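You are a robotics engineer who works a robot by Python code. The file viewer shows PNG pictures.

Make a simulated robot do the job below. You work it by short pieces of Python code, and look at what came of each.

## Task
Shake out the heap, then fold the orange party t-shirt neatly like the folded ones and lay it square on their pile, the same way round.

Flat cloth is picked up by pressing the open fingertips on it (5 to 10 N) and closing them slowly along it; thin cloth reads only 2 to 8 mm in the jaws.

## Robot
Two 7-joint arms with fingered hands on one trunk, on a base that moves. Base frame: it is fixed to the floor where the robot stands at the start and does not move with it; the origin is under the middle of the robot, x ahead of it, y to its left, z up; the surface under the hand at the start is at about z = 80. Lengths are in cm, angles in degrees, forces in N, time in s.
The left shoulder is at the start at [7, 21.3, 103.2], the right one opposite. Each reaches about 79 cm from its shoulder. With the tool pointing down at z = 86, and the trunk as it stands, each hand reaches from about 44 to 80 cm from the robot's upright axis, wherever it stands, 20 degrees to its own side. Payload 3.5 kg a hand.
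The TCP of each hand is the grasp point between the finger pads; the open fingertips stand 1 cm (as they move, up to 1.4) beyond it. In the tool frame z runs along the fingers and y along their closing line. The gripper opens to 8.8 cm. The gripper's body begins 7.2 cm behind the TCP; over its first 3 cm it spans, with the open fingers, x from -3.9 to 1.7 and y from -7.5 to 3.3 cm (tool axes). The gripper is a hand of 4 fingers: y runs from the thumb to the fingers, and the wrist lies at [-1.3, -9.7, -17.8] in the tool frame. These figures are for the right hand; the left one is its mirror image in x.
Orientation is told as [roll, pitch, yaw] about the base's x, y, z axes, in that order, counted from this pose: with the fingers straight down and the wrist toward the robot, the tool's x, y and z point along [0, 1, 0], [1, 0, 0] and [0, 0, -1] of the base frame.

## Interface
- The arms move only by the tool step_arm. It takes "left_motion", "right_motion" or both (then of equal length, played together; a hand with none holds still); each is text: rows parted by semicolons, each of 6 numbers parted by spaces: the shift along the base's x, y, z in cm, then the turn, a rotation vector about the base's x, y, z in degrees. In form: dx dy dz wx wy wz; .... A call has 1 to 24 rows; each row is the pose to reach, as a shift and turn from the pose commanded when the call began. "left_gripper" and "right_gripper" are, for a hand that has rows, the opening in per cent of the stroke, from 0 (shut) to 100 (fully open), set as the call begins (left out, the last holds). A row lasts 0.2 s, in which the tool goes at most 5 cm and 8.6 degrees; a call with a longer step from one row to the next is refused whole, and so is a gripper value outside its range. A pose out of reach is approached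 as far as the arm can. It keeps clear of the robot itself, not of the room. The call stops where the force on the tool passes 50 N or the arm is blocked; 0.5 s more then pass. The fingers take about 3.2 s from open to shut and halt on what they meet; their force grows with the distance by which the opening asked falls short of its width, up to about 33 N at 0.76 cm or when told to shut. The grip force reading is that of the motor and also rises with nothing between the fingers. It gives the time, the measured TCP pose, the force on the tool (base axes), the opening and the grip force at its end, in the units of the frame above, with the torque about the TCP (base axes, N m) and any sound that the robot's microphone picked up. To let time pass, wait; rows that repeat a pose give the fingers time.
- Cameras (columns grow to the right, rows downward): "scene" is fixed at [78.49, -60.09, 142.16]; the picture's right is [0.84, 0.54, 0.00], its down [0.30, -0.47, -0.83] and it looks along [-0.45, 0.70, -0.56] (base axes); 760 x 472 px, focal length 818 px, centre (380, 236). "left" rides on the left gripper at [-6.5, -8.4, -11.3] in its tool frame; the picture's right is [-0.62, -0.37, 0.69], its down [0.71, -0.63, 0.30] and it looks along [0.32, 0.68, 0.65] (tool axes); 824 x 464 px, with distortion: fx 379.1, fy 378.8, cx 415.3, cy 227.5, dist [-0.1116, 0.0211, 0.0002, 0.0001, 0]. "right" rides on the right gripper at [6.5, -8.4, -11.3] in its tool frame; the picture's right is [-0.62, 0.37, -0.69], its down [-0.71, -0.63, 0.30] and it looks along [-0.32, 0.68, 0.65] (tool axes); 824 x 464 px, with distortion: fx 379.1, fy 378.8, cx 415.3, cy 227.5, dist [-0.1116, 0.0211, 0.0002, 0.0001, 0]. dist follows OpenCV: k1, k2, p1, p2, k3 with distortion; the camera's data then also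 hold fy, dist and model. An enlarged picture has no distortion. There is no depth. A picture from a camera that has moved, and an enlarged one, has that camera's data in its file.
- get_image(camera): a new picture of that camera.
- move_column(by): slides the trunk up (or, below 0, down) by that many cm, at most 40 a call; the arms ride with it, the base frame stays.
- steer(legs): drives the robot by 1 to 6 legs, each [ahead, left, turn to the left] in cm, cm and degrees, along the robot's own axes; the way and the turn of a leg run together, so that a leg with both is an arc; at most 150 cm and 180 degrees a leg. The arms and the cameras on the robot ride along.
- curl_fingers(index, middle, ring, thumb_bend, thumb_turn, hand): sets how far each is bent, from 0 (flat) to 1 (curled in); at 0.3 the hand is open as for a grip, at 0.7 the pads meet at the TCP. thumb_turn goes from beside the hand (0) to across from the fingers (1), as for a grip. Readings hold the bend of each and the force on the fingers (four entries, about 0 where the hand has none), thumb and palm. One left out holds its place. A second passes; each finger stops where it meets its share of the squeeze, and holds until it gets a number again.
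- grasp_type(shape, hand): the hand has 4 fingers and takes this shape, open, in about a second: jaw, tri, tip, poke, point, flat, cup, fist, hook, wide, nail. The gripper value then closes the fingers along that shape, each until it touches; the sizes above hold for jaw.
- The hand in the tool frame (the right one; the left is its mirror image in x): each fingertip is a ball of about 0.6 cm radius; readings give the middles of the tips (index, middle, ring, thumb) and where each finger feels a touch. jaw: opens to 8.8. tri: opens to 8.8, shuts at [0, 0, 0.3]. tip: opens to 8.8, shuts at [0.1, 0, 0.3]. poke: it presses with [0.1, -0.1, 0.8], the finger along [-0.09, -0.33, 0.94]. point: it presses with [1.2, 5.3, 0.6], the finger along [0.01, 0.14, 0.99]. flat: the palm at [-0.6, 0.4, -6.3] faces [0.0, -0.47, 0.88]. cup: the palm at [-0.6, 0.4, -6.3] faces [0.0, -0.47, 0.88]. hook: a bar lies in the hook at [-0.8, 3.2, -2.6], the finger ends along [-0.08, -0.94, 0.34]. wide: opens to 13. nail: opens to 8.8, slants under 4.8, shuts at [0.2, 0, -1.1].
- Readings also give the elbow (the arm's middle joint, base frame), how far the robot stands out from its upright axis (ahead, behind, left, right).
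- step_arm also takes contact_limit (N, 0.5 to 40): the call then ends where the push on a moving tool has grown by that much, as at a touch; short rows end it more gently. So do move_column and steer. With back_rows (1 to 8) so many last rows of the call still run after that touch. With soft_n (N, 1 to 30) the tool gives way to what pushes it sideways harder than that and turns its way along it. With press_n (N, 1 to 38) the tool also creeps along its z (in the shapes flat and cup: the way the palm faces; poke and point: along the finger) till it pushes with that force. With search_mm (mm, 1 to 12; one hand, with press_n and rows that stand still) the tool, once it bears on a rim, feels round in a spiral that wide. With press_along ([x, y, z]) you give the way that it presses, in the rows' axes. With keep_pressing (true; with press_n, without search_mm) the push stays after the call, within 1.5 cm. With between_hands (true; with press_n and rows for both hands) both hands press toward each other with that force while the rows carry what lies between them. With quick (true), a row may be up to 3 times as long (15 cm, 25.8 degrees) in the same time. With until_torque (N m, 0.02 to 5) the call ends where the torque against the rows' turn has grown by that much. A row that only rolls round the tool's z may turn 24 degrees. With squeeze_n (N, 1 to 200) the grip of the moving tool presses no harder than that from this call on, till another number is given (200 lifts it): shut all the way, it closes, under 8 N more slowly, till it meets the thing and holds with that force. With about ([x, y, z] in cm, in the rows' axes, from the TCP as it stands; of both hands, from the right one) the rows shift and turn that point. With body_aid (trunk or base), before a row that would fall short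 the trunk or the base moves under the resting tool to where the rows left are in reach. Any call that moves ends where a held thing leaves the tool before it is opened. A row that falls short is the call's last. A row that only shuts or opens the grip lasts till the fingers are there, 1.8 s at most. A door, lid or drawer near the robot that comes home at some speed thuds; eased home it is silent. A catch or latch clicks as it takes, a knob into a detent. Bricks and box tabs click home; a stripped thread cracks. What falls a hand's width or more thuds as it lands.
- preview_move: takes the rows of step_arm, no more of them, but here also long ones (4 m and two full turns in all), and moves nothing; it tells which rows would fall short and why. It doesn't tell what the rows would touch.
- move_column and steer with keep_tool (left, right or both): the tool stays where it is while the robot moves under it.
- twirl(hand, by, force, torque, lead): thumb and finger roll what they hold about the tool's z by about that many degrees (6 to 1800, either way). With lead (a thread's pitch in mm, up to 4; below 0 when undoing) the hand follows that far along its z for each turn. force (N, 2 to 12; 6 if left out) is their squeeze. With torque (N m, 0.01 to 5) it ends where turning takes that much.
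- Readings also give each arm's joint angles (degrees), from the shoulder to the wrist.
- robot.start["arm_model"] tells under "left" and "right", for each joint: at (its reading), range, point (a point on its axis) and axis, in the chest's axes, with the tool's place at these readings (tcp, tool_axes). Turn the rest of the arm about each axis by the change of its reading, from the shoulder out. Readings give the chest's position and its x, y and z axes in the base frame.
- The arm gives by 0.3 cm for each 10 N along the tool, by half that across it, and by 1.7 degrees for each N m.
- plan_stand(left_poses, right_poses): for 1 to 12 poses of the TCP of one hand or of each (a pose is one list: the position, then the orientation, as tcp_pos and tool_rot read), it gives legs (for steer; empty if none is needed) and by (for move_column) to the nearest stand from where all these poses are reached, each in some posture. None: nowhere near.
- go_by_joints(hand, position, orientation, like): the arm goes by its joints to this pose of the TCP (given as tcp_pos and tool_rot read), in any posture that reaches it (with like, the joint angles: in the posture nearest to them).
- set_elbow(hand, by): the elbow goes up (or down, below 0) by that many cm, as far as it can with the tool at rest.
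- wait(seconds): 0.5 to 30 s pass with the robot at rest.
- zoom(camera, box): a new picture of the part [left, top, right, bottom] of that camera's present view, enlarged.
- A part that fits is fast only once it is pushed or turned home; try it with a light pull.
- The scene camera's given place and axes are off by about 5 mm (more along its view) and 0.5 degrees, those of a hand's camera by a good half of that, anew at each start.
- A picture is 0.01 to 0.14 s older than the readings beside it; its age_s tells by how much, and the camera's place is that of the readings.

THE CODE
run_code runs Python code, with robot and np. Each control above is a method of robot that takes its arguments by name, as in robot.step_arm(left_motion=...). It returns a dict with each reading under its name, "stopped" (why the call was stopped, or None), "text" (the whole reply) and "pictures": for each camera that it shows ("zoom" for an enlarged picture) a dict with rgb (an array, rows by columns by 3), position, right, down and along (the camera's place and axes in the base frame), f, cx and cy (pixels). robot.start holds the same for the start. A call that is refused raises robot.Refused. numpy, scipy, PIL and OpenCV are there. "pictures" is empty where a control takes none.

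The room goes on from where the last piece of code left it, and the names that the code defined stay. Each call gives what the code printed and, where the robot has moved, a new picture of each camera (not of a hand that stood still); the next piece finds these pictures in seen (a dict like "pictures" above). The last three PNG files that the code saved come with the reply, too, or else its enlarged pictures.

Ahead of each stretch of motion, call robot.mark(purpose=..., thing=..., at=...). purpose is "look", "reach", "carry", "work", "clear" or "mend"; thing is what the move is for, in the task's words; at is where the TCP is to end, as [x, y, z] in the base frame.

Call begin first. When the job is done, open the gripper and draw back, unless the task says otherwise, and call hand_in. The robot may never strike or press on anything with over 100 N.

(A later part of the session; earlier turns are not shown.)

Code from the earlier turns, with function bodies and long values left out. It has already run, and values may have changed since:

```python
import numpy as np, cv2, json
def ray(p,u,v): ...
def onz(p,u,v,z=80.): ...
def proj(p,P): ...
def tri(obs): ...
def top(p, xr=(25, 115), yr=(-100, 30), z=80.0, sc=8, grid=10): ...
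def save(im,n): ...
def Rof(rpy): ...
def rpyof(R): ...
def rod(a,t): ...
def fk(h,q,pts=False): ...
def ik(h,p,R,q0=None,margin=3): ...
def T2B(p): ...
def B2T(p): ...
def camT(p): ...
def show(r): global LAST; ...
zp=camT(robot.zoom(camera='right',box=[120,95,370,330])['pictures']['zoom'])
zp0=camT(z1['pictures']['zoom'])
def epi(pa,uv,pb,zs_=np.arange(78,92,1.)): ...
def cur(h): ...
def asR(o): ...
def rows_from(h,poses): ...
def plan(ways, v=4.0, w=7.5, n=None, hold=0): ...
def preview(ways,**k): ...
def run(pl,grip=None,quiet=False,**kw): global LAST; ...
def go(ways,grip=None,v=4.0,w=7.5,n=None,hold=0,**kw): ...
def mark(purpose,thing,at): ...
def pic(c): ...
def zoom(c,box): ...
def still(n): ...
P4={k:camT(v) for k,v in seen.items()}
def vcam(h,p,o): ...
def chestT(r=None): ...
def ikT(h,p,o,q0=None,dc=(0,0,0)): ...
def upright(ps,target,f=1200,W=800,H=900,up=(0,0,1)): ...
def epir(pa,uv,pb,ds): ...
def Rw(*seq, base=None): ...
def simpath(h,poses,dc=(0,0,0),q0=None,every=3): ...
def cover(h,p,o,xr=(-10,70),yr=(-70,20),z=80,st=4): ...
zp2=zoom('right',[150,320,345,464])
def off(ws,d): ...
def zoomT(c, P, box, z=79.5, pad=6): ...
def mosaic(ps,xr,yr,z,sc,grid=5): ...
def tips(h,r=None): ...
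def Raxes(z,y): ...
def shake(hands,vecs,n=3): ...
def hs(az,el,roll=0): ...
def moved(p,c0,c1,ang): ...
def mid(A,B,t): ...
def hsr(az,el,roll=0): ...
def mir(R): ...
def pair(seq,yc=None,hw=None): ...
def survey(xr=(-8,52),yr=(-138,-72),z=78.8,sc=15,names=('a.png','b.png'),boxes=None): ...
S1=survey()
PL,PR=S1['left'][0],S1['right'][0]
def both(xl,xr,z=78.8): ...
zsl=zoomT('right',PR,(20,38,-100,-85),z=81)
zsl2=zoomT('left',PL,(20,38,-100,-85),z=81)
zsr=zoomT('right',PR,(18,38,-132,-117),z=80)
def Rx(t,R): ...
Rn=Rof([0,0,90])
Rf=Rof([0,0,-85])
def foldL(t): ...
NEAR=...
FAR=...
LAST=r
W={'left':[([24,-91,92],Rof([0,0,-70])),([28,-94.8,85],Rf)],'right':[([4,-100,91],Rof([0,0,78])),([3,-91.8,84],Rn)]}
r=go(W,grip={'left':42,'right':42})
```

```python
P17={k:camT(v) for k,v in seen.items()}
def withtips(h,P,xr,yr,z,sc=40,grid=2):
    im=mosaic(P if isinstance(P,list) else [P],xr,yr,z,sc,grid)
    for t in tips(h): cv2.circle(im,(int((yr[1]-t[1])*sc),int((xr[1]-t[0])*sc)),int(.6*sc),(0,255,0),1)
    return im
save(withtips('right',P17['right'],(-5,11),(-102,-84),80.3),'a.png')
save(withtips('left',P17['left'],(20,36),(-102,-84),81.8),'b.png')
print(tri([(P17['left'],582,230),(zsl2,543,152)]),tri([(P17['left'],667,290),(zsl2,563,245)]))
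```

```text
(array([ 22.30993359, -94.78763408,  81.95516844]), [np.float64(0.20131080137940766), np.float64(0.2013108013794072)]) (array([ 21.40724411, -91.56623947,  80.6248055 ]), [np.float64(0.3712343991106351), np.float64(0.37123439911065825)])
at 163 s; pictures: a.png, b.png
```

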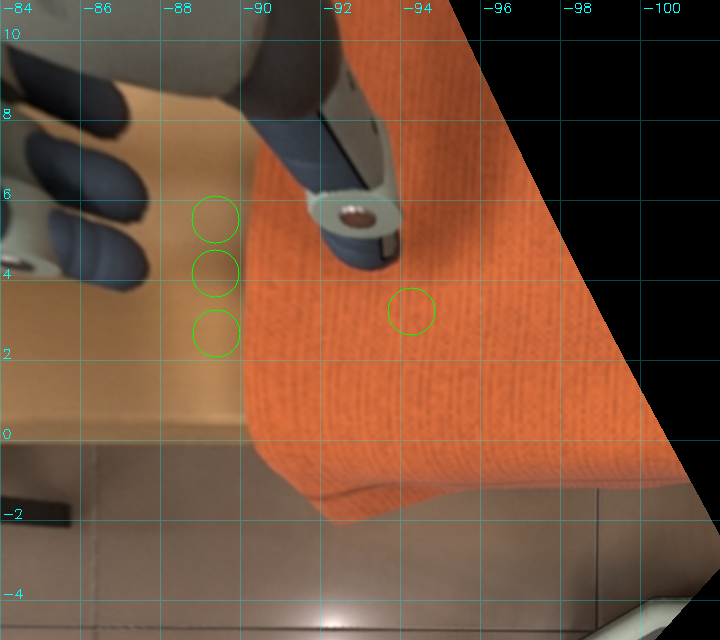

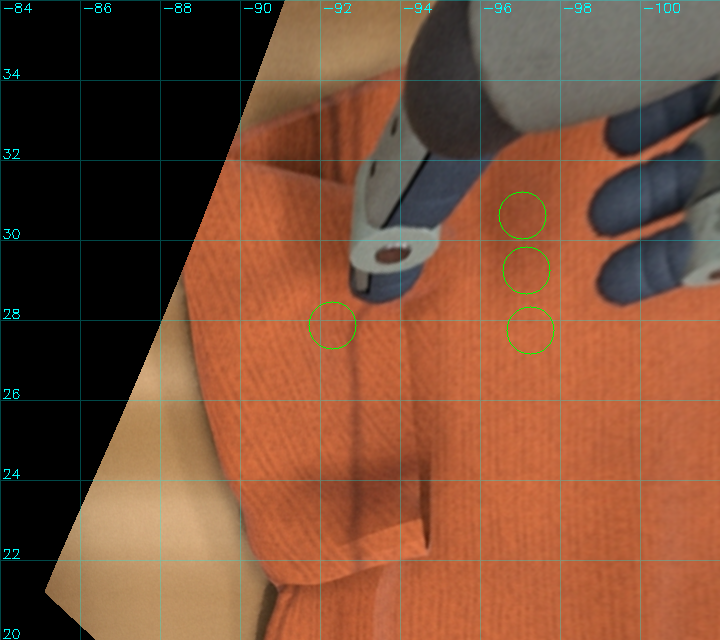

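```python
r=go({'left':[([27.8,-93.7,83.2],Rf)],'right':[([3.1,-91.5,82.2],Rn)]},v=1.5,quiet=True)
r=go({'right':[([3.1,-91.5,78.6],Rn)]},v=0.5,contact_limit=4)
```

```text
["left joints allow a turn about the tool's z of: [20.0, -130.0]", "right joints allow a turn about the tool's z of: [40.0, -50.0]"]
t 165.8 stopped stopped in row 5 (right hand): the force on the tool changed by as much as was asked; the commanded pose now lies on the row's line, as far along as the tool got
left T [ 27.72 -93.75  83.22] rot [  0.   -0.2 -85.1] F [-0.3, -0.4, 0.3] w 3.67 gf 0.2 ff [0.0, 0.1, 0.1, 0.0, 0.0, 0.0] q [101.8, 8.6, 3.0, 45.8, -50.4, -46.1, -53.5] elb [  3. -81. 113.]
right T [  3.1  -91.53  81.2 ] rot [ 0.1  0.4 89.8] F [0.1, 0.1, 1.4] w 3.67 gf 0.0 ff [0.1, 0.1, 0.0, 0.1, 0.0, 0.0] q [118.8, -12.7, 41.9, 102.4, -1.2, -1.2, -61.5] elb [   1. -120.  122.]
base T [ -32.78 -107.15] 0.6 chest z 110.16
["right joints allow a turn about the tool's z of: [40.0, -50.0]", "stopped in row 5 (right hand): the force on the tool changed by as much as was asked; the commanded pose now lies on the row's line, as far along as the tool got"]
at 166 s; pictures: scene, right, left
```

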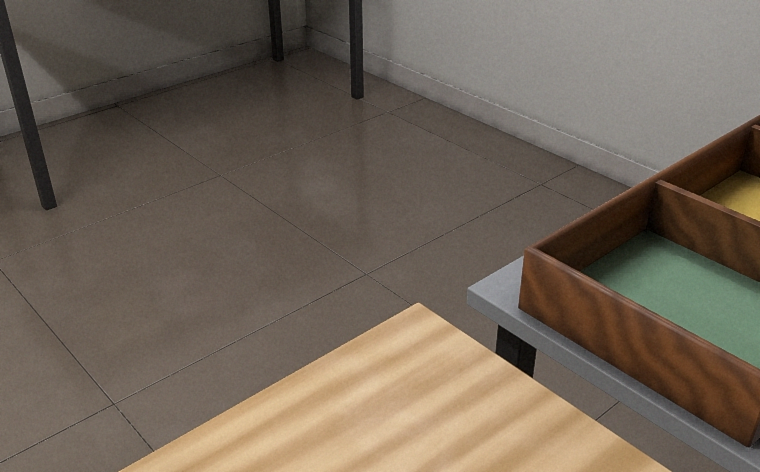

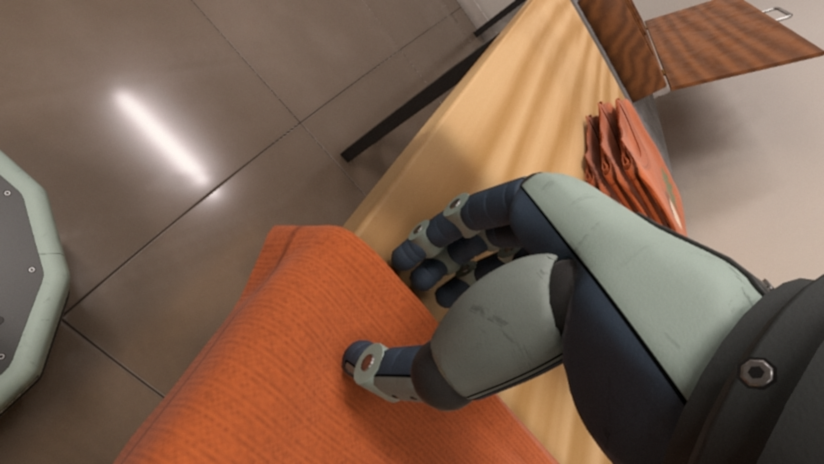

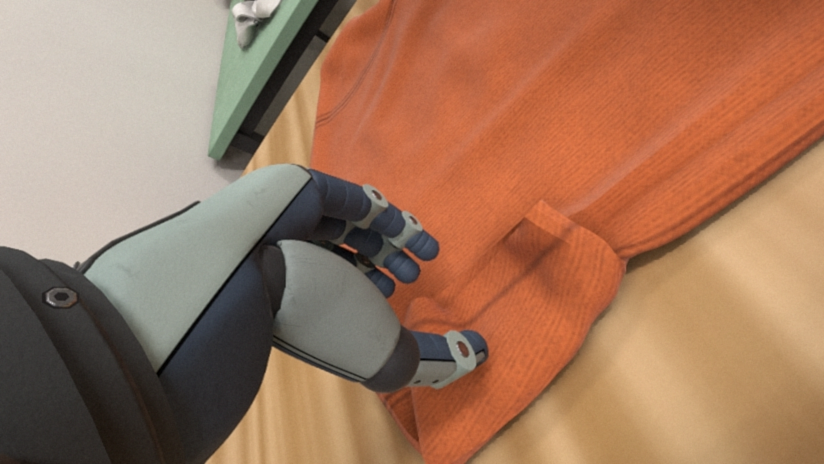

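```python
ZT=79.9
pr=cur('right')[0]+[0,0,-0.07]
r=run({'left':[([27.8,-93.7,82.4],Rf),([27.8,-93.7,81.9],Rf)],'right':[(pr,Rn)]*2},quiet=True);print(r['left_ft_force'],r['right_ft_force'],cur('left')[0])
r=robot.step_arm(left_motion=still(8),right_motion=still(8),left_gripper=0,right_gripper=0);show(r)
```

```text
["left joints allow a turn about the tool's z of: [20.0, -140.0]", "right joints allow a turn about the tool's z of: [40.0, -50.0]"]
[0.0, 0.2, 0.3] [-0.1, 0.0, 3.9] [ 27.79468651 -93.69446303  81.98      ]
t 170.2 stopped None
left T [ 27.8  -93.7   81.97] rot [  0.   -0.1 -85.1] F [-0.2, 0.0, 0.2] w 0.0 gf 32.8 ff [0.1, 0.0, 0.0, 0.0, 0.1, 0.0] q [99.6, 8.8, 3.6, 43.9, -49.9, -46.2, -54.2] elb [  3. -81. 112.]
right T [  3.15 -91.49  81.29] rot [ 0.  -0.6 90.3] F [-0.1, -0.3, 4.4] w 0.0 gf 32.5 ff [0.0, 0.0, 0.1, 0.0, 0.0, 0.0] q [118.4, -12.1, 41.6, 102.6, -2.2, -0.9, -62.6] elb [   1. -120.  122.]
base T [ -32.78 -107.15] 0.6 chest z 110.19
at 170 s; pictures: scene, right, left
```

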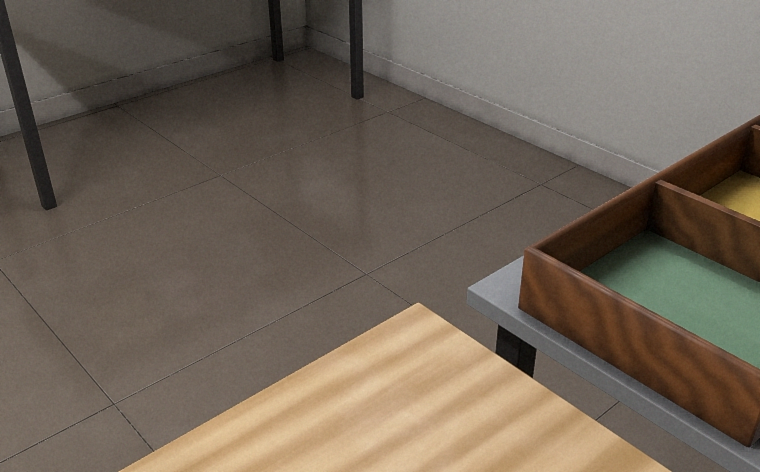

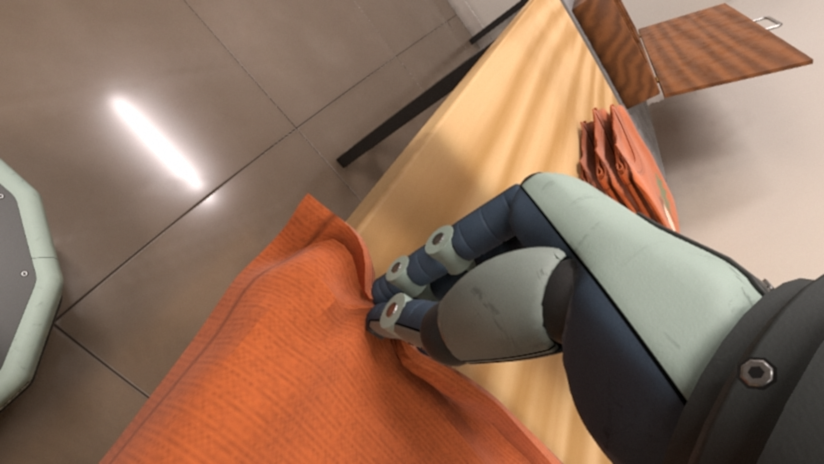

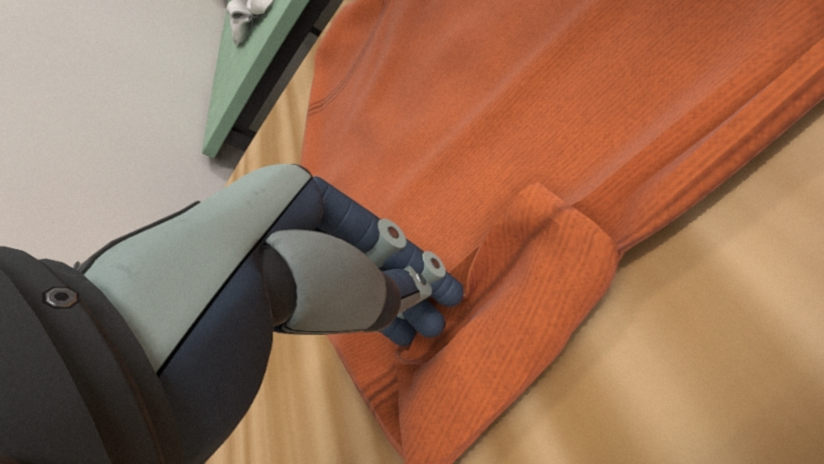

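```python
P18={k:camT(v) for k,v in seen.items()}
print(LAST['left_fingertips'],LAST['right_fingertips'])
zg=zoom('left',[340,160,650,440])
```

```text
[[-0.57, -0.2, 0.2], [0.94, -0.79, 0.01], [2.28, -0.09, 0.03], [0.16, 0.91, -0.16]] [[0.54, 0.2, 0.37], [-0.91, 0.08, 0.44], [-2.28, -0.25, 0.08], [-0.13, -0.68, 0.38]]
at 172 s; pictures: 218_zoom.png
```

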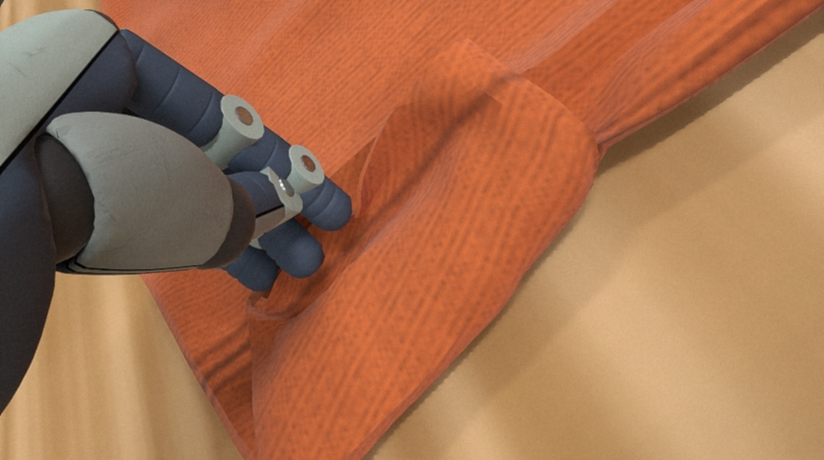

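```python
mark('mend','left sleeve of the t-shirt: stroke it out flat',[27.5,-80,82])
W={'left':[([27.8,-92.5,81.6],Rf),([27.8,-87,81.5],Rf),([27.6,-81.5,81.5],Rf),([27.3,-79.5,83],Rf),([27,-80.5,86],Rf)]}
r=go(W,v=1.5)
```

```text
t 176.3 stopped None
left T [ 27.01 -80.41  85.95] rot [ -0.    0.4 -84.7] F [0.0, 0.0, -0.1] w 0.0 gf 3.2 ff [0.0, 0.0, 0.0, 0.1, 0.0, 0.1] q [99.6, 24.8, 10.6, 36.4, -53.4, -64.4, -58.6] elb [  1. -74. 112.]
right T [  3.15 -91.47  81.29] rot [ 0.  -0.6 90.3] F [-0.1, -0.5, 4.7] w 0.0 gf 32.8 ff [0.0, 0.0, 0.1, 0.1, 0.0, 0.0] q [118.4, -12.1, 41.6, 102.6, -2.3, -0.9, -62.6] elb [   1. -120.  122.]
base T [ -32.78 -107.15] 0.6 chest z 110.19
["left joints allow a turn about the tool's z of: [20.0, -210.0]"]
at 176 s; pictures: scene, left
```

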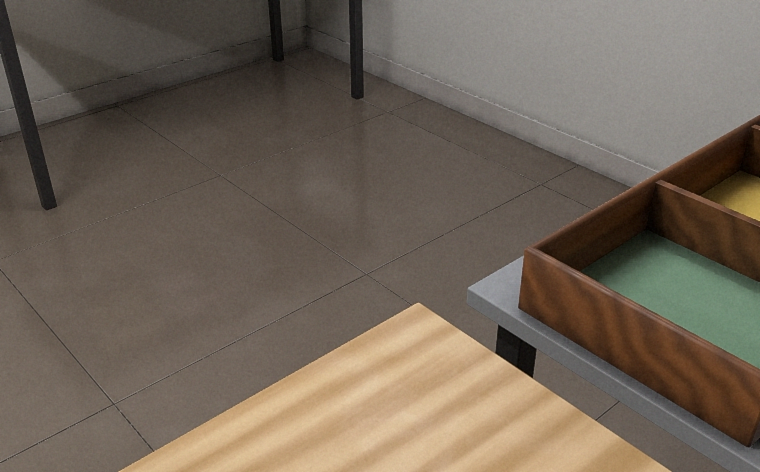

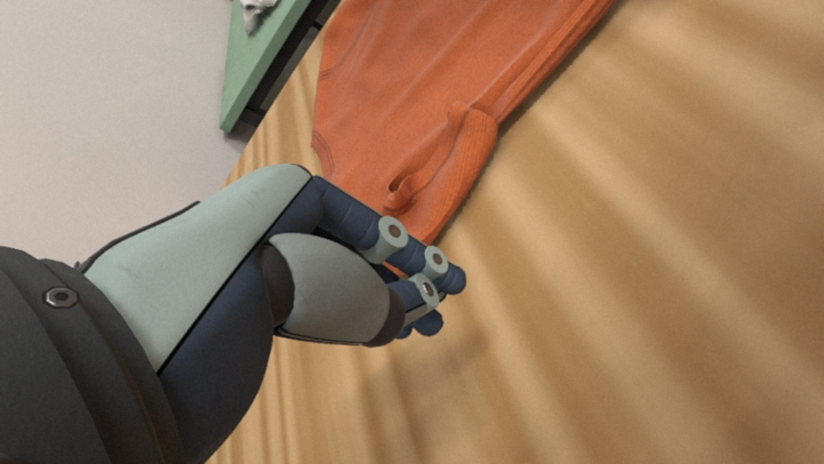

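```python
P19=camT(seen['left']);zh=zoom('left',[350,80,540,260])
save(zh['rgb'],'a.png')
save(mosaic([P19,zh],(18,38),(-102,-84),81.5,40,grid=2),'b.png');print(P19['position'].round(1))
```

```text
[ 19.8 -72.7  97.3]
at 178 s; pictures: a.png, b.png
```

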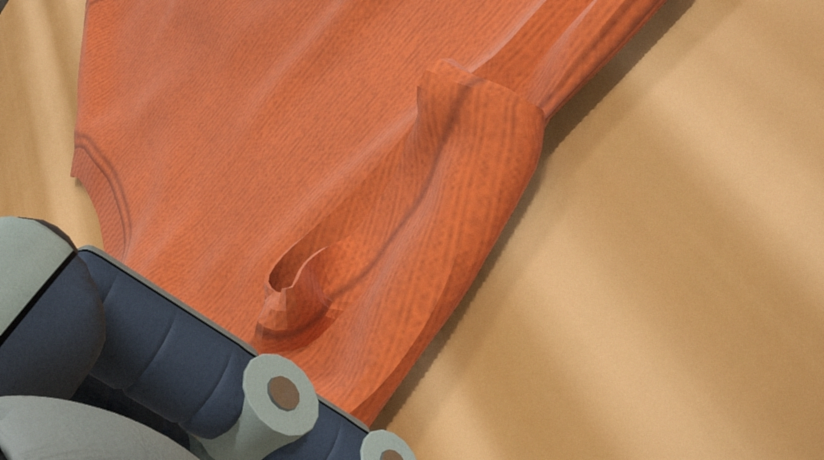

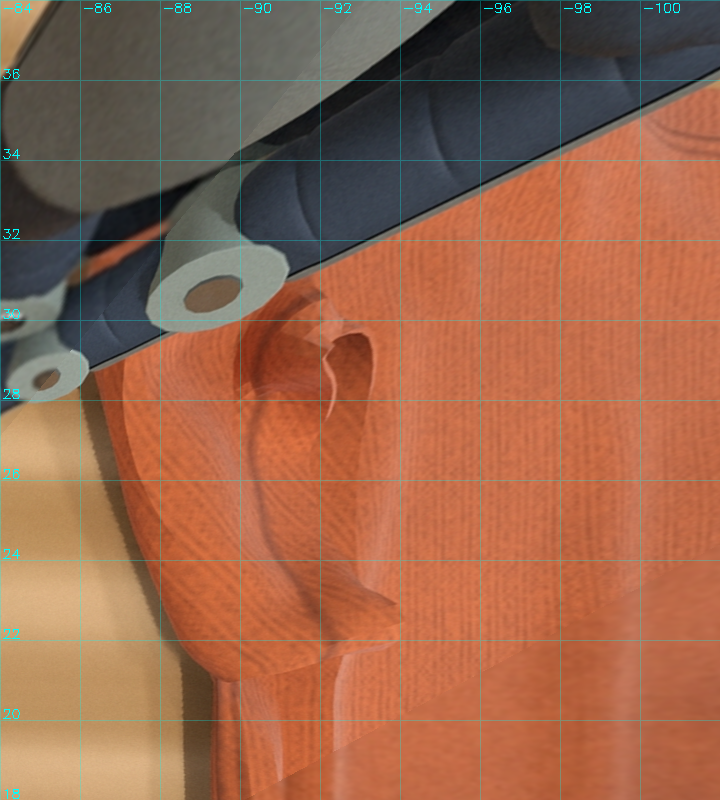

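```python
mark('reach','left sleeve end of the t-shirt',[28.3,-91.3,81.8])
r=go({'left':[([28,-88,86.5],Rf),([28.2,-91.2,85.8],Rf)]},v=2.5,grip={'left':42},hold=2)
Pq=pic('left');zi=zoom('left',[400,230,640,450])
save(epir(zh,[(283,290),(272,278),(325,250),(430,72)],zi,np.arange(21,29,.5)),'a.png');save(zi['rgb'],'b.png')
```

```text
t 179.9 stopped None
left T [ 28.2  -91.29  85.85] rot [ -0.2  -0.3 -85.2] F [-0.1, -0.4, 0.2] w 3.74 gf 0.2 ff [0.1, 0.1, 0.0, 0.1, 0.0, 0.0] q [102.8, 12.4, 6.0, 43.0, -51.4, -52.5, -52.9] elb [  3. -79. 114.]
right T [  3.15 -91.48  81.29] rot [ 0.  -0.6 90.3] F [0.0, -0.2, 4.4] w 0.0 gf 32.5 ff [0.0, 0.0, 0.0, 0.0, 0.0, 0.0] q [118.4, -12.1, 41.6, 102.6, -2.2, -0.9, -62.6] elb [   1. -120.  122.]
base T [ -32.78 -107.15] 0.6 chest z 110.19
["left joints allow a turn about the tool's z of: [10.0, -120.0]"]
at 180 s; pictures: scene, left, a.png, b.png
```

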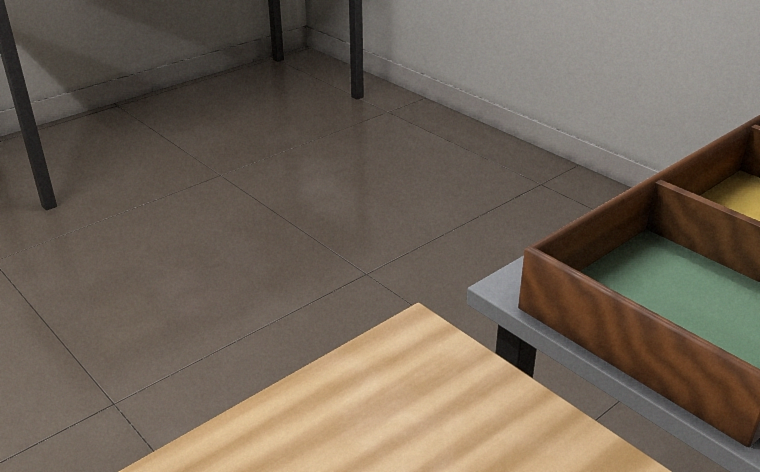

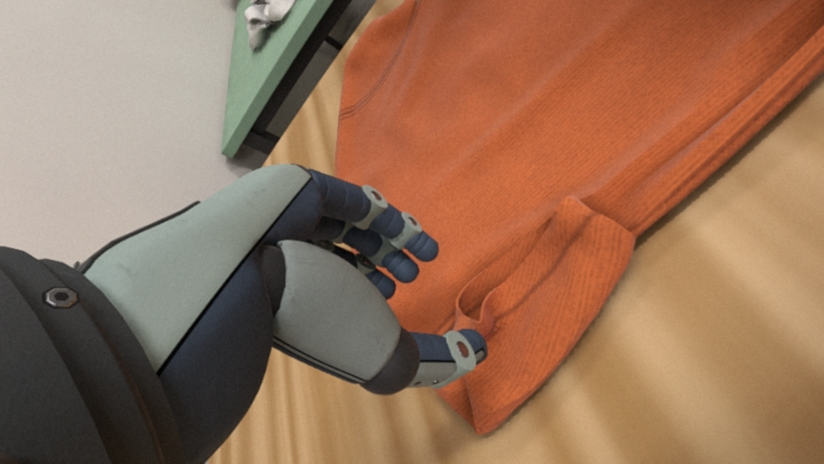

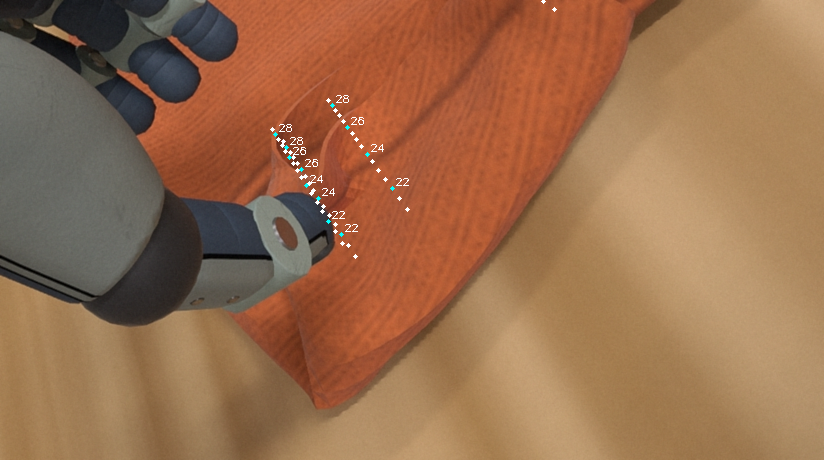

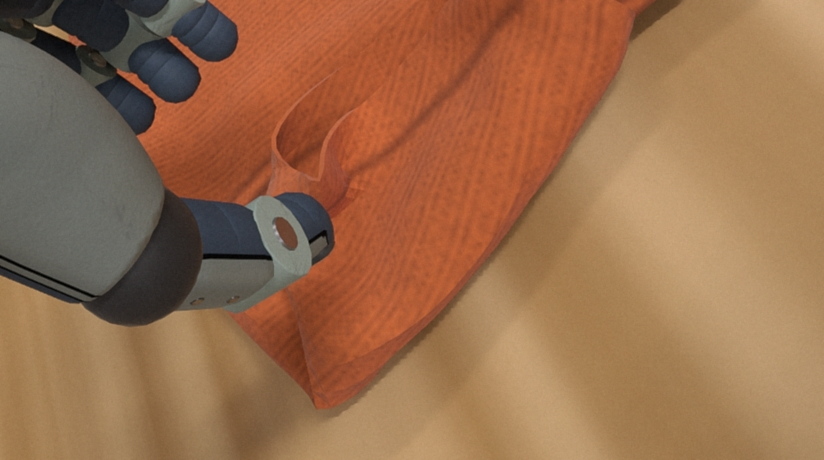

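```python
for a,b in [((283,290),(312,178)),((272,278),(277,148)),((325,250),(345,118))]: print(tri([(zh,*a),(zi,*b)])[0].round(1))
print(tips('left').round(1));print(onz(Pq,636,238,80.6).round(1),onz(Pq,483,435,80.8).round(1))
```

```text
[ 28.7 -91.   82.5]
[ 29.4 -92.6  81.8]
[ 27.7 -92.4  81.2]
[[ 27.9 -93.6  85.6]
 [ 29.2 -93.6  85.7]
 [ 30.7 -93.6  85.9]
 [ 27.9 -88.8  85.6]]
[ 21.1 -90.3  80.6] [ 31.8 -87.   80.8]
at 180 s; pictures: none, as the robot has not moved
```

```python
r=go({'left':[([29.3,-91.8,83],Rf)]},v=1.5,quiet=True)
r=go({'left':[([29.3,-91.8,81.3],Rf)]},v=0.5,contact_limit=2.5)
r=robot.step_arm(left_motion=still(8),left_gripper=0);show(r);print(r['left_fingertips'])
```

```text
["left joints allow a turn about the tool's z of: [10.0, -130.0]"]
t 182.7 stopped None
left T [ 29.33 -91.8   81.32] rot [ -0.   -0.1 -84.7] F [-0.4, -0.3, -0.2] w 3.71 gf 0.1 ff [0.1, 0.1, 0.1, 0.0, 0.1, 0.1] q [92.6, 11.8, 12.7, 32.0, -45.8, -56.1, -56.8] elb [  3. -80. 109.]
right T [  3.15 -91.48  81.29] rot [ 0.  -0.6 90.3] F [0.1, -0.1, 4.5] w 0.0 gf 32.8 ff [0.0, 0.0, 0.0, 0.1, 0.0, 0.1] q [118.4, -12.1, 41.6, 102.6, -2.2, -0.9, -62.6] elb [   1. -120.  122.]
base T [ -32.78 -107.15] 0.6 chest z 110.19
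["left joints allow a turn about the tool's z of: [10.0, -140.0]"]
t 186.4 stopped None
left T [ 29.32 -91.8   81.33] rot [  0.    0.  -84.7] F [-0.5, 0.0, 0.3] w 0.0 gf 33.4 ff [0.0, 0.1, 0.1, 0.1, 0.0, 0.1] q [92.6, 11.8, 12.6, 32.0, -45.8, -56.1, -56.8] elb [  3. -80. 109.]
right T [  3.16 -91.48  81.29] rot [ 0.  -0.6 90.3] F [0.1, -0.3, 4.6] w 0.0 gf 33.1 ff [0.1, 0.1, 0.1, 0.1, 0.0, 0.1] q [118.4, -12.1, 41.6, 102.6, -2.2, -0.9, -62.6] elb [   1. -120.  122.]
base T [ -32.78 -107.15] 0.6 chest z 110.19
[[-0.61, 0.03, 0.37], [1.01, 0.01, 0.38], [2.3, -0.17, -0.01], [0.11, -0.31, 0.09]]
at 187 s; pictures: scene, left
```

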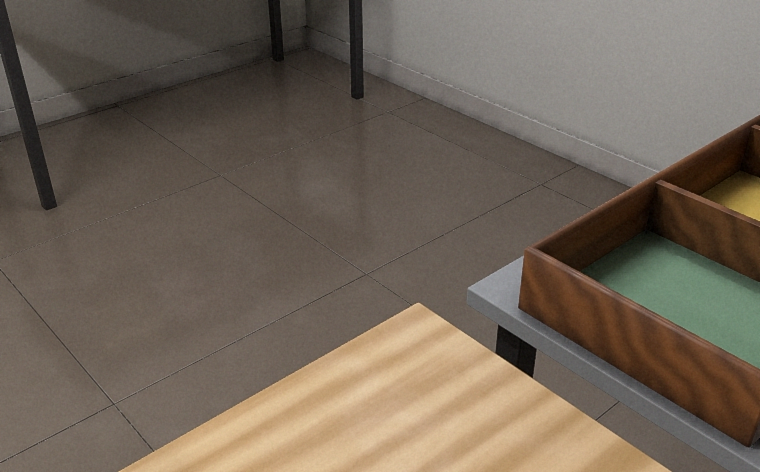

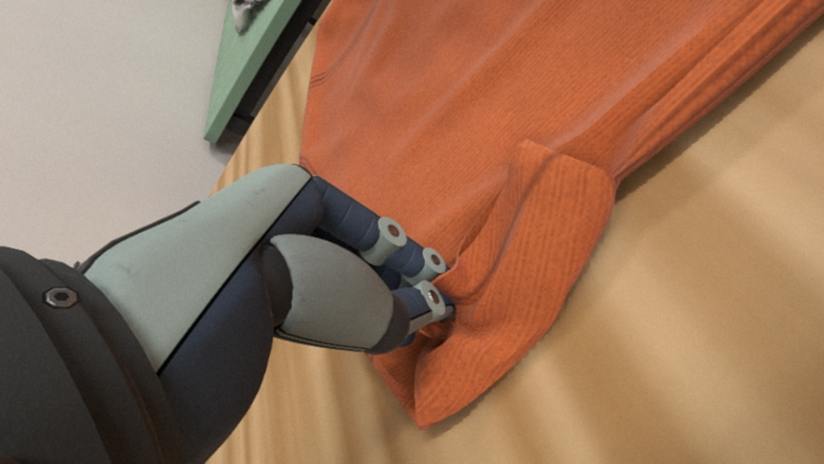

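```python
mark('work','fold the left side of the t-shirt onto its back',[29.3,-110.6,82.8])
W={'left':[([29.3,-91,86],Rf),([29.3,-93.5,91.5],Rf)],'right':[([3.1,-92.1,82.8],Rx(3,Rn)),([3.1,-94,84.8],Rx(10,Rn))]}
r=go(W,v=2.2)
```

```text
t 188.4 stopped None
left T [ 29.26 -93.54  91.56] rot [  0.   -0.1 -85.1] F [-0.2, -0.1, -0.1] w 0.0 gf 32.7 ff [0.0, 0.1, 0.1, 0.0, 0.0, 0.0] q [106.6, 10.9, 10.5, 39.6, -51.2, -58.7, -46.9] elb [  3. -80. 116.]
right T [  3.02 -94.02  84.58] rot [ 0.  -9.8 90. ] F [0.1, 0.3, 0.0] w 0.0 gf 32.8 ff [0.0, 0.1, 0.0, 0.0, 0.0, 0.0] q [120.0, -1.2, 39.8, 112.2, -10.5, 3.4, -70.2] elb [   1. -126.  123.]
base T [ -32.78 -107.15] 0.6 chest z 110.19
["left joints allow a turn about the tool's z of: [10.0, -90.0]", "right joints allow a turn about the tool's z of: [60.0, -80.0]"]
at 189 s; pictures: scene, right, left
```

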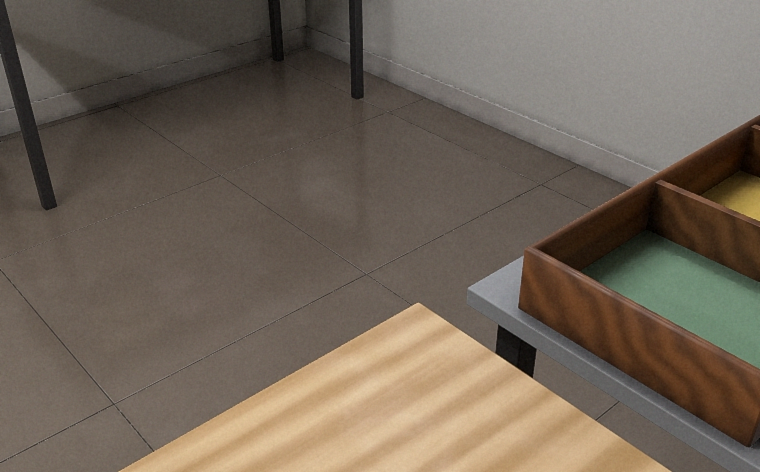

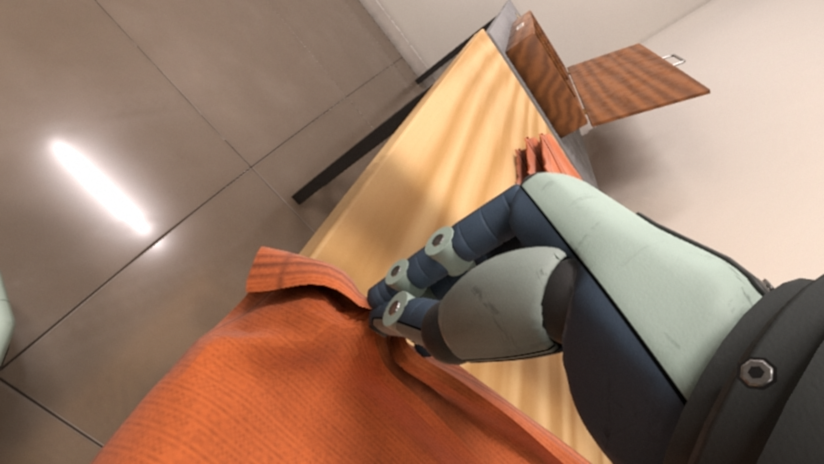

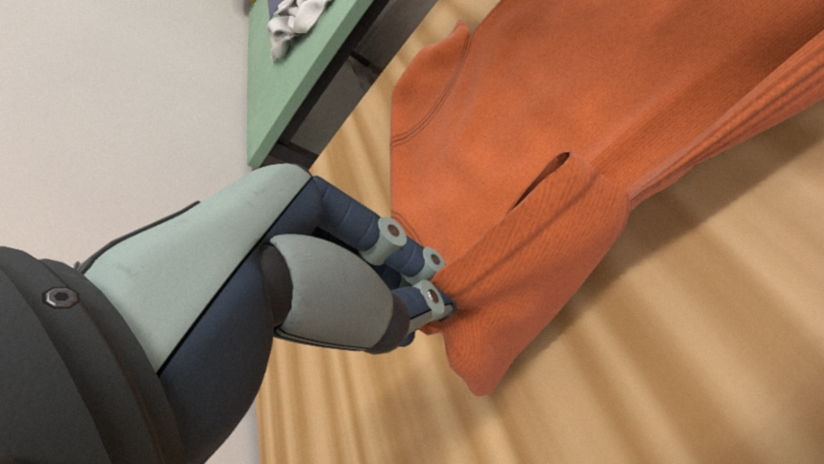

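```python
P20={k:camT(v) for k,v in seen.items()}
save(mosaic([P20['left']],(5,45),(-132,-84),80.4,20),'a.png')
W={'left':[([29.3,-100,93],Rf),([29.3,-107,89],Rf),([29.3,-110.6,83.2],Rf)],'right':[([3.1,-97.8,85.8],Rx(22,Rn)),([3.1,-101,84.7],Rx(33,Rn)),([3.1,-102.7,82.6],Rx(40,Rn))]}
preview(W,v=2.2)
```

```text
12 rows: every row is in reach
left fingertips at the last pose, as now bent (base frame): [[35.6, -104.7, 82.9], [37.2, -104.9, 82.8], [38.5, -105.0, 83.2], [36.4, -104.4, 83.1]]
right fingertips at the last pose, as now bent (base frame): [[12.9, -89.5, 82.4], [14.3, -89.7, 82.4], [15.5, -90.5, 82.4], [13.4, -90.0, 82.1]]
at 189 s; pictures: scene, a.png
```

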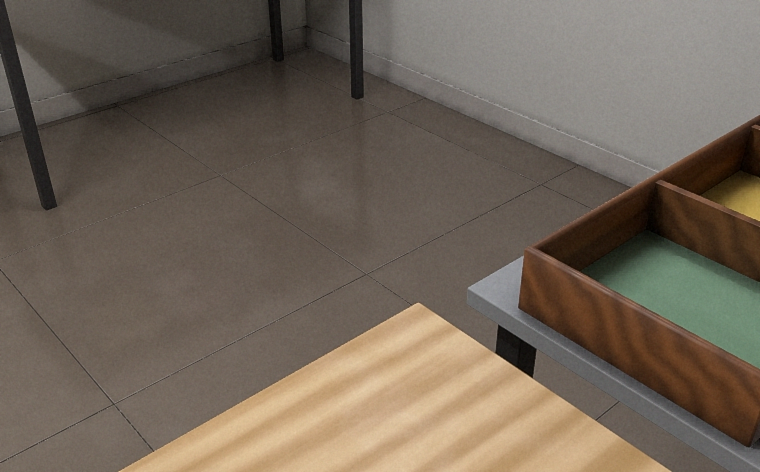

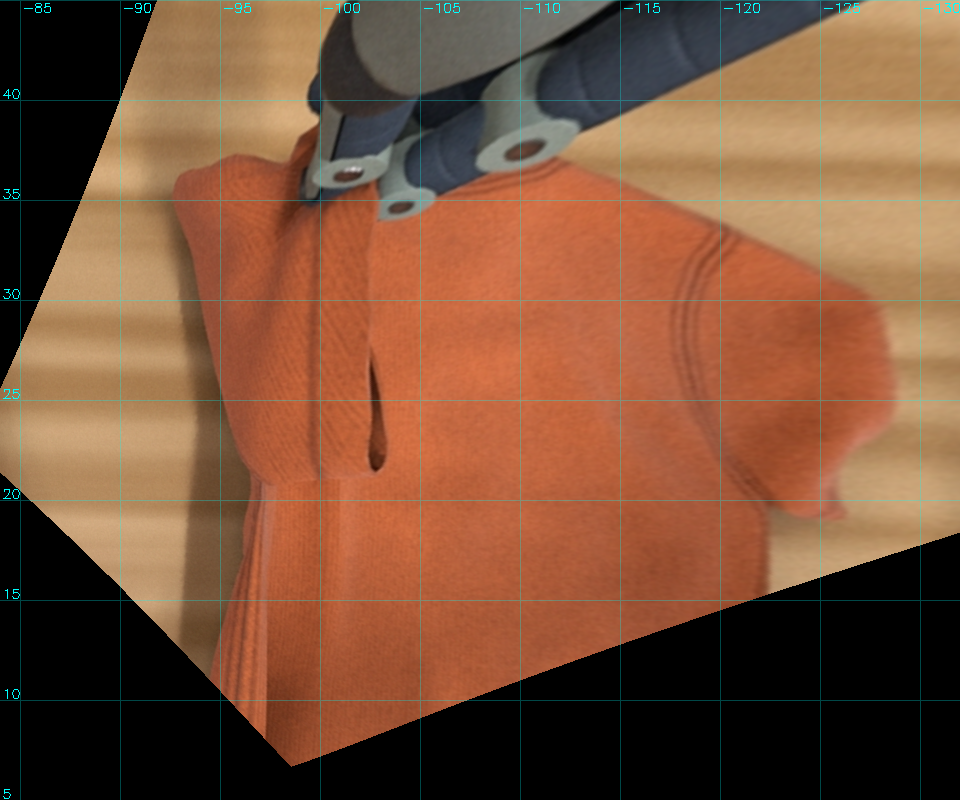

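```python
W['left'][-1]=([29.3,-111,83.2],Rf)
r=go(W,v=2.2)
```

```text
t 192.6 stopped None
left T [  29.34 -110.95   83.2 ] rot [  0.1   0.1 -85.1] F [-0.6, 0.0, 0.2] w 0.0 gf 33.4 ff [0.0, 0.1, 0.0, 0.1, 0.0, 0.1] q [90.1, -9.3, 18.5, 22.0, -31.8, -55.3, -49.9] elb [  3. -91. 108.]
right T [   3.08 -102.64   82.56] rot [  0.  -40.1  90. ] F [0.0, 0.0, -0.1] w 0.0 gf 33.0 ff [0.1, 0.0, 0.0, 0.0, 0.0, 0.0] q [97.5, 26.0, 26.6, 114.2, -43.3, -9.1, -107.2] elb [   2. -140.  111.]
base T [ -32.78 -107.15] 0.6 chest z 110.19
["left joints allow a turn about the tool's z of: [0.0, -30.0]", "right joints allow a turn about the tool's z of: [80.0, -110.0]"]
at 193 s; pictures: scene, right, left
```

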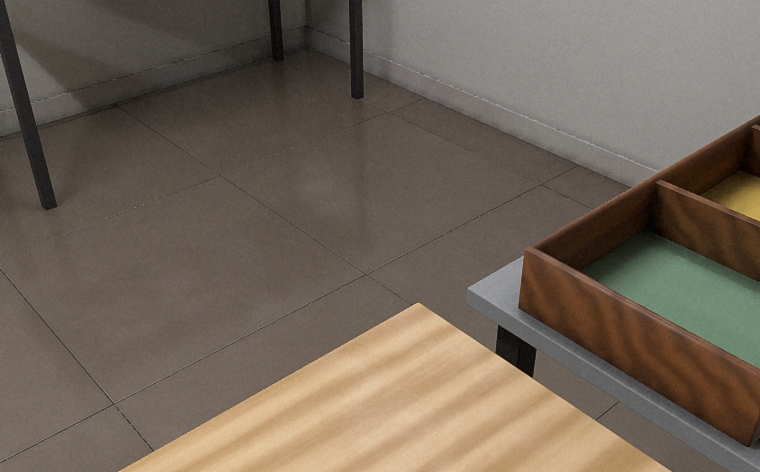

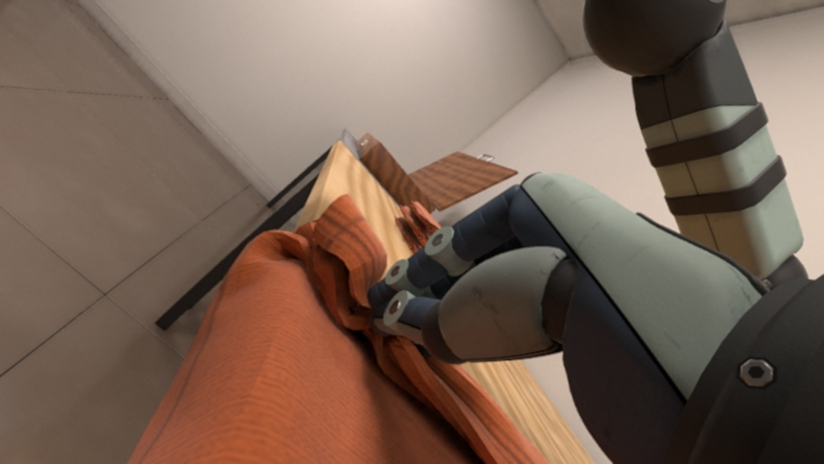

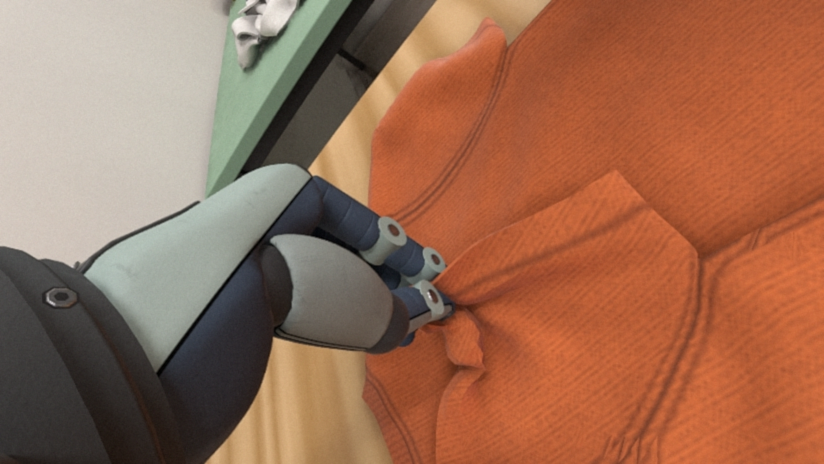

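```python
P21={k:camT(v) for k,v in seen.items()}
save(mosaic([P21['left']],(5,45),(-134,-90),80.9,20),'a.png')
zj=zoom('right',[200,170,560,464]);U=upright([P21['right'],zj],[5,-101,82],f=900,W=1000,H=600);save(U['rgb'],'b.png');print(U['position'].round(1))
```

```text
[  -3.4 -116.4   85.9]
at 193 s; pictures: a.png, b.png
```

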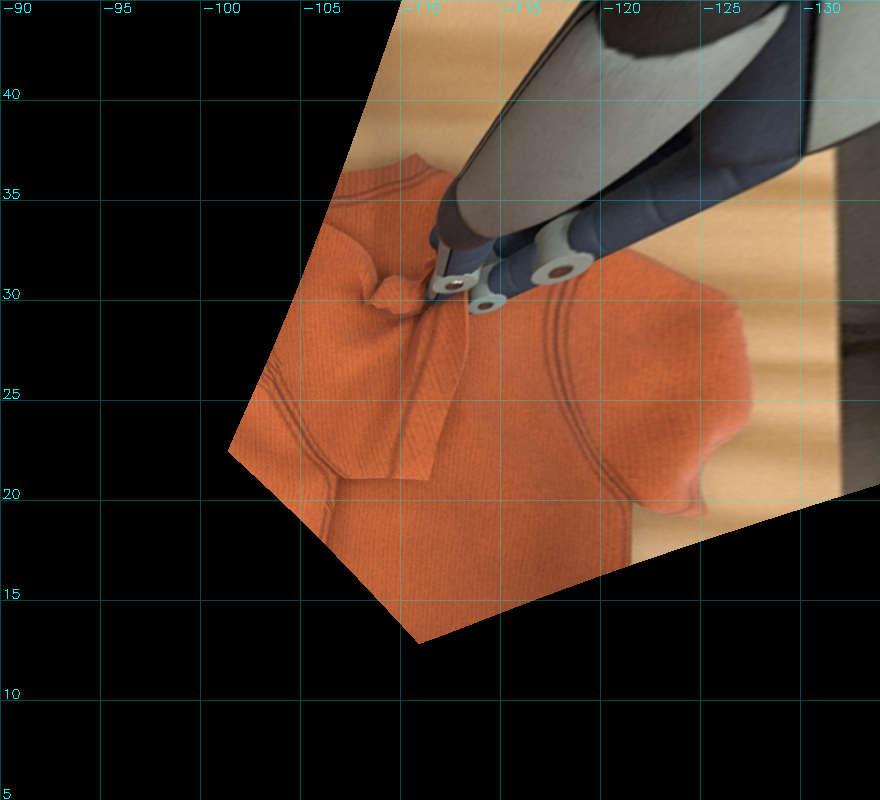

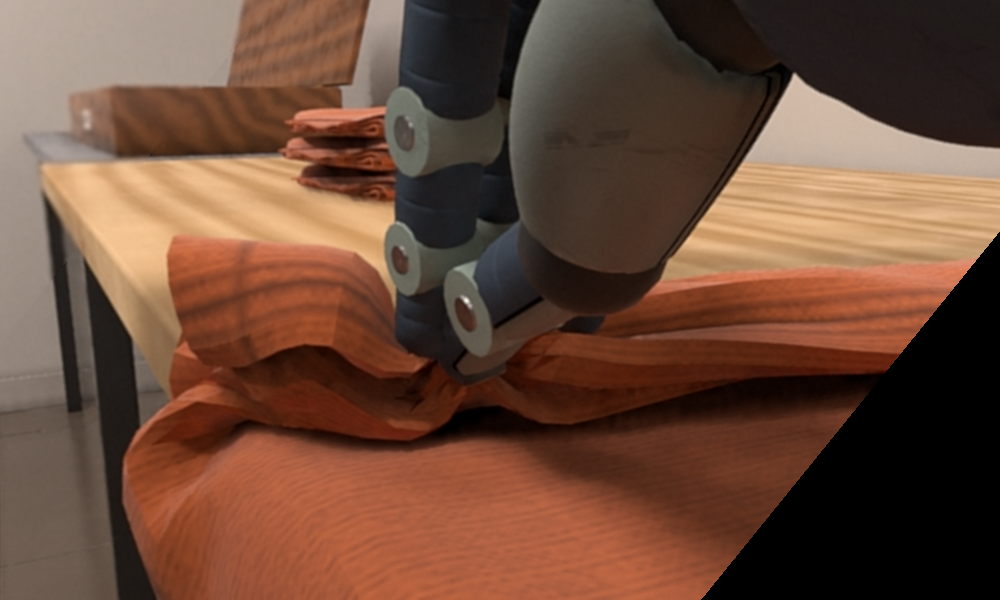

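```python
# height of the pile's top: match the print between views by correlation over candidate heights
views={'P0':zp0,'P1':zp,'P4':P4['right'],'P6':zp2,'P4l':P4['left']}
def patch(p,z): return cv2.cvtColor(mosaic([p],(24,38),(-58,-44),z,12,grid=0),cv2.COLOR_RGB2LAB).astype(np.float32)[...,1]
def cen(p,z):
    im=mosaic([p],(22,42),(-62,-44),z,20,grid=0).astype(int);m=((im[...,2]>150)&(im[...,0]>215)&(im[...,1]>190)).astype(np.uint8)
    n,l,st,c=cv2.connectedComponentsWithStats(m);k=1+np.argmax(st[1:,4]);return np.array([42-c[k][1]/20,-44-c[k][0]/20]),st[k,4]/400
obs=[]
for k,p in views.items():
    try:
        c,a=cen(p,85.5);obs.append((p,*[float(t) for t in proj(p,[*c,85.5])]));print(k,c.round(2),round(a,2),p['position'].round(1))
    except Exception as e: print(k,e)
print(tri(obs));print(tri([obs[1],obs[2]]))
save(mosaic([zp],(10,42),(-68,-38),85.6,26,grid=2),'a.png')
```

```text
P0 [ 32.43 -52.68] 11.61 [  6.9 -39.5 126.8]
P1 [ 32.44 -52.84] 8.56 [ -0.3 -50.6 126.8]
P4 [ 32.13 -52.57] 11.28 [ -0.3 -50.7 149.8]
P6 [ 32.58 -53.08] 11.47 [  3.8 -49.6 141.5]
P4l [ 32.57 -51.5 ] 8.25 [  8.5 -21.4 145. ]
(array([ 33.40760943, -52.88540756,  83.74684209]), [np.float64(0.33739754684510814), np.float64(0.33468894436651936), np.float64(0.4338535973002835), np.float64(0.3104585809323958), np.float64(0.4491877809125851)])
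(array([ 31.5352762 , -52.6572386 ,  86.66140806]), [np.float64(0.1182872691950905), np.float64(0.11828726919508976)])
at 193 s; pictures: a.png
```

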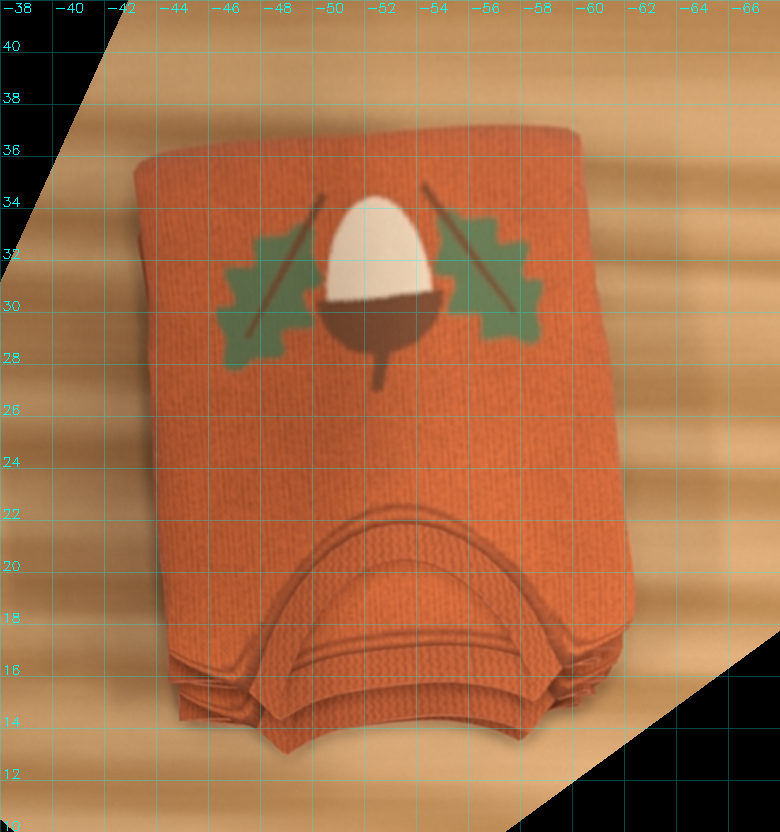

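```python
r=go({'left':[([29.4,-110,84.2],Rf),([29.5,-109.3,82.8],Rf)]},v=1.0,quiet=True)
mark('clear','left side of the t-shirt',[14,-88,105])
r=robot.step_arm(left_motion=still(3),right_motion=still(3),left_gripper=36,right_gripper=36);LAST=r
VL=([13,-88,104],Rof([0,0,-45]));VR=([13,-124,104],Rof([0,0,45]))
W={'left':[([29.5,-109.6,88],Rf),([22,-100,98],Rof([0,0,-68])),VL],'right':[([3.1,-106,85.5],Rx(35,Rn)),([7,-115,96],Rx(15,Rof([0,0,70]))),VR]}
preview(W)
r=go(W)
S2=survey(xr=(-8,46),yr=(-136,-86),z=80.8,sc=18)
```

```text
["left joints allow a turn about the tool's z of: [0.0, -40.0]"]
12 rows: every row is in reach
left fingertips at the last pose, as now bent (base frame): [[27.6, -80.7, 103.7], [28.8, -80.0, 103.7], [30.0, -79.3, 104.0], [25.9, -76.5, 103.7]]
right fingertips at the last pose, as now bent (base frame): [[18.6, -111.5, 103.7], [19.2, -112.8, 103.7], [19.9, -114.0, 104.0], [14.9, -114.1, 103.7]]
t 199.9 stopped None
left T [ 12.91 -88.   104.  ] rot [  0.    0.  -44.6] F [-0.4, -0.2, -0.2] w 3.15 gf 0.1 ff [0.1, 0.1, 0.0, 0.1, 0.1, 0.0] q [165.0, -1.9, -21.6, 117.2, -44.5, -22.9, -37.1] elb [-16. -86. 138.]
right T [  13.06 -123.99  103.99] rot [-0.1  0.  45.3] F [0.1, 0.3, 0.1] w 3.22 gf 0.0 ff [0.0, 0.0, 0.0, 0.0, 0.0, 0.1] q [169.9, 26.1, 8.3, 120.5, 1.0, -24.7, -47.6] elb [ -18. -141.  136.]
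base T [ -32.78 -107.15] 0.6 chest z 110.13
["left joints allow a turn about the tool's z of: [80.0, -30.0]", "right joints allow a turn about the tool's z of: [140.0, -180.0]"]
at 200 s; pictures: scene, right, left, a.png, b.png
```

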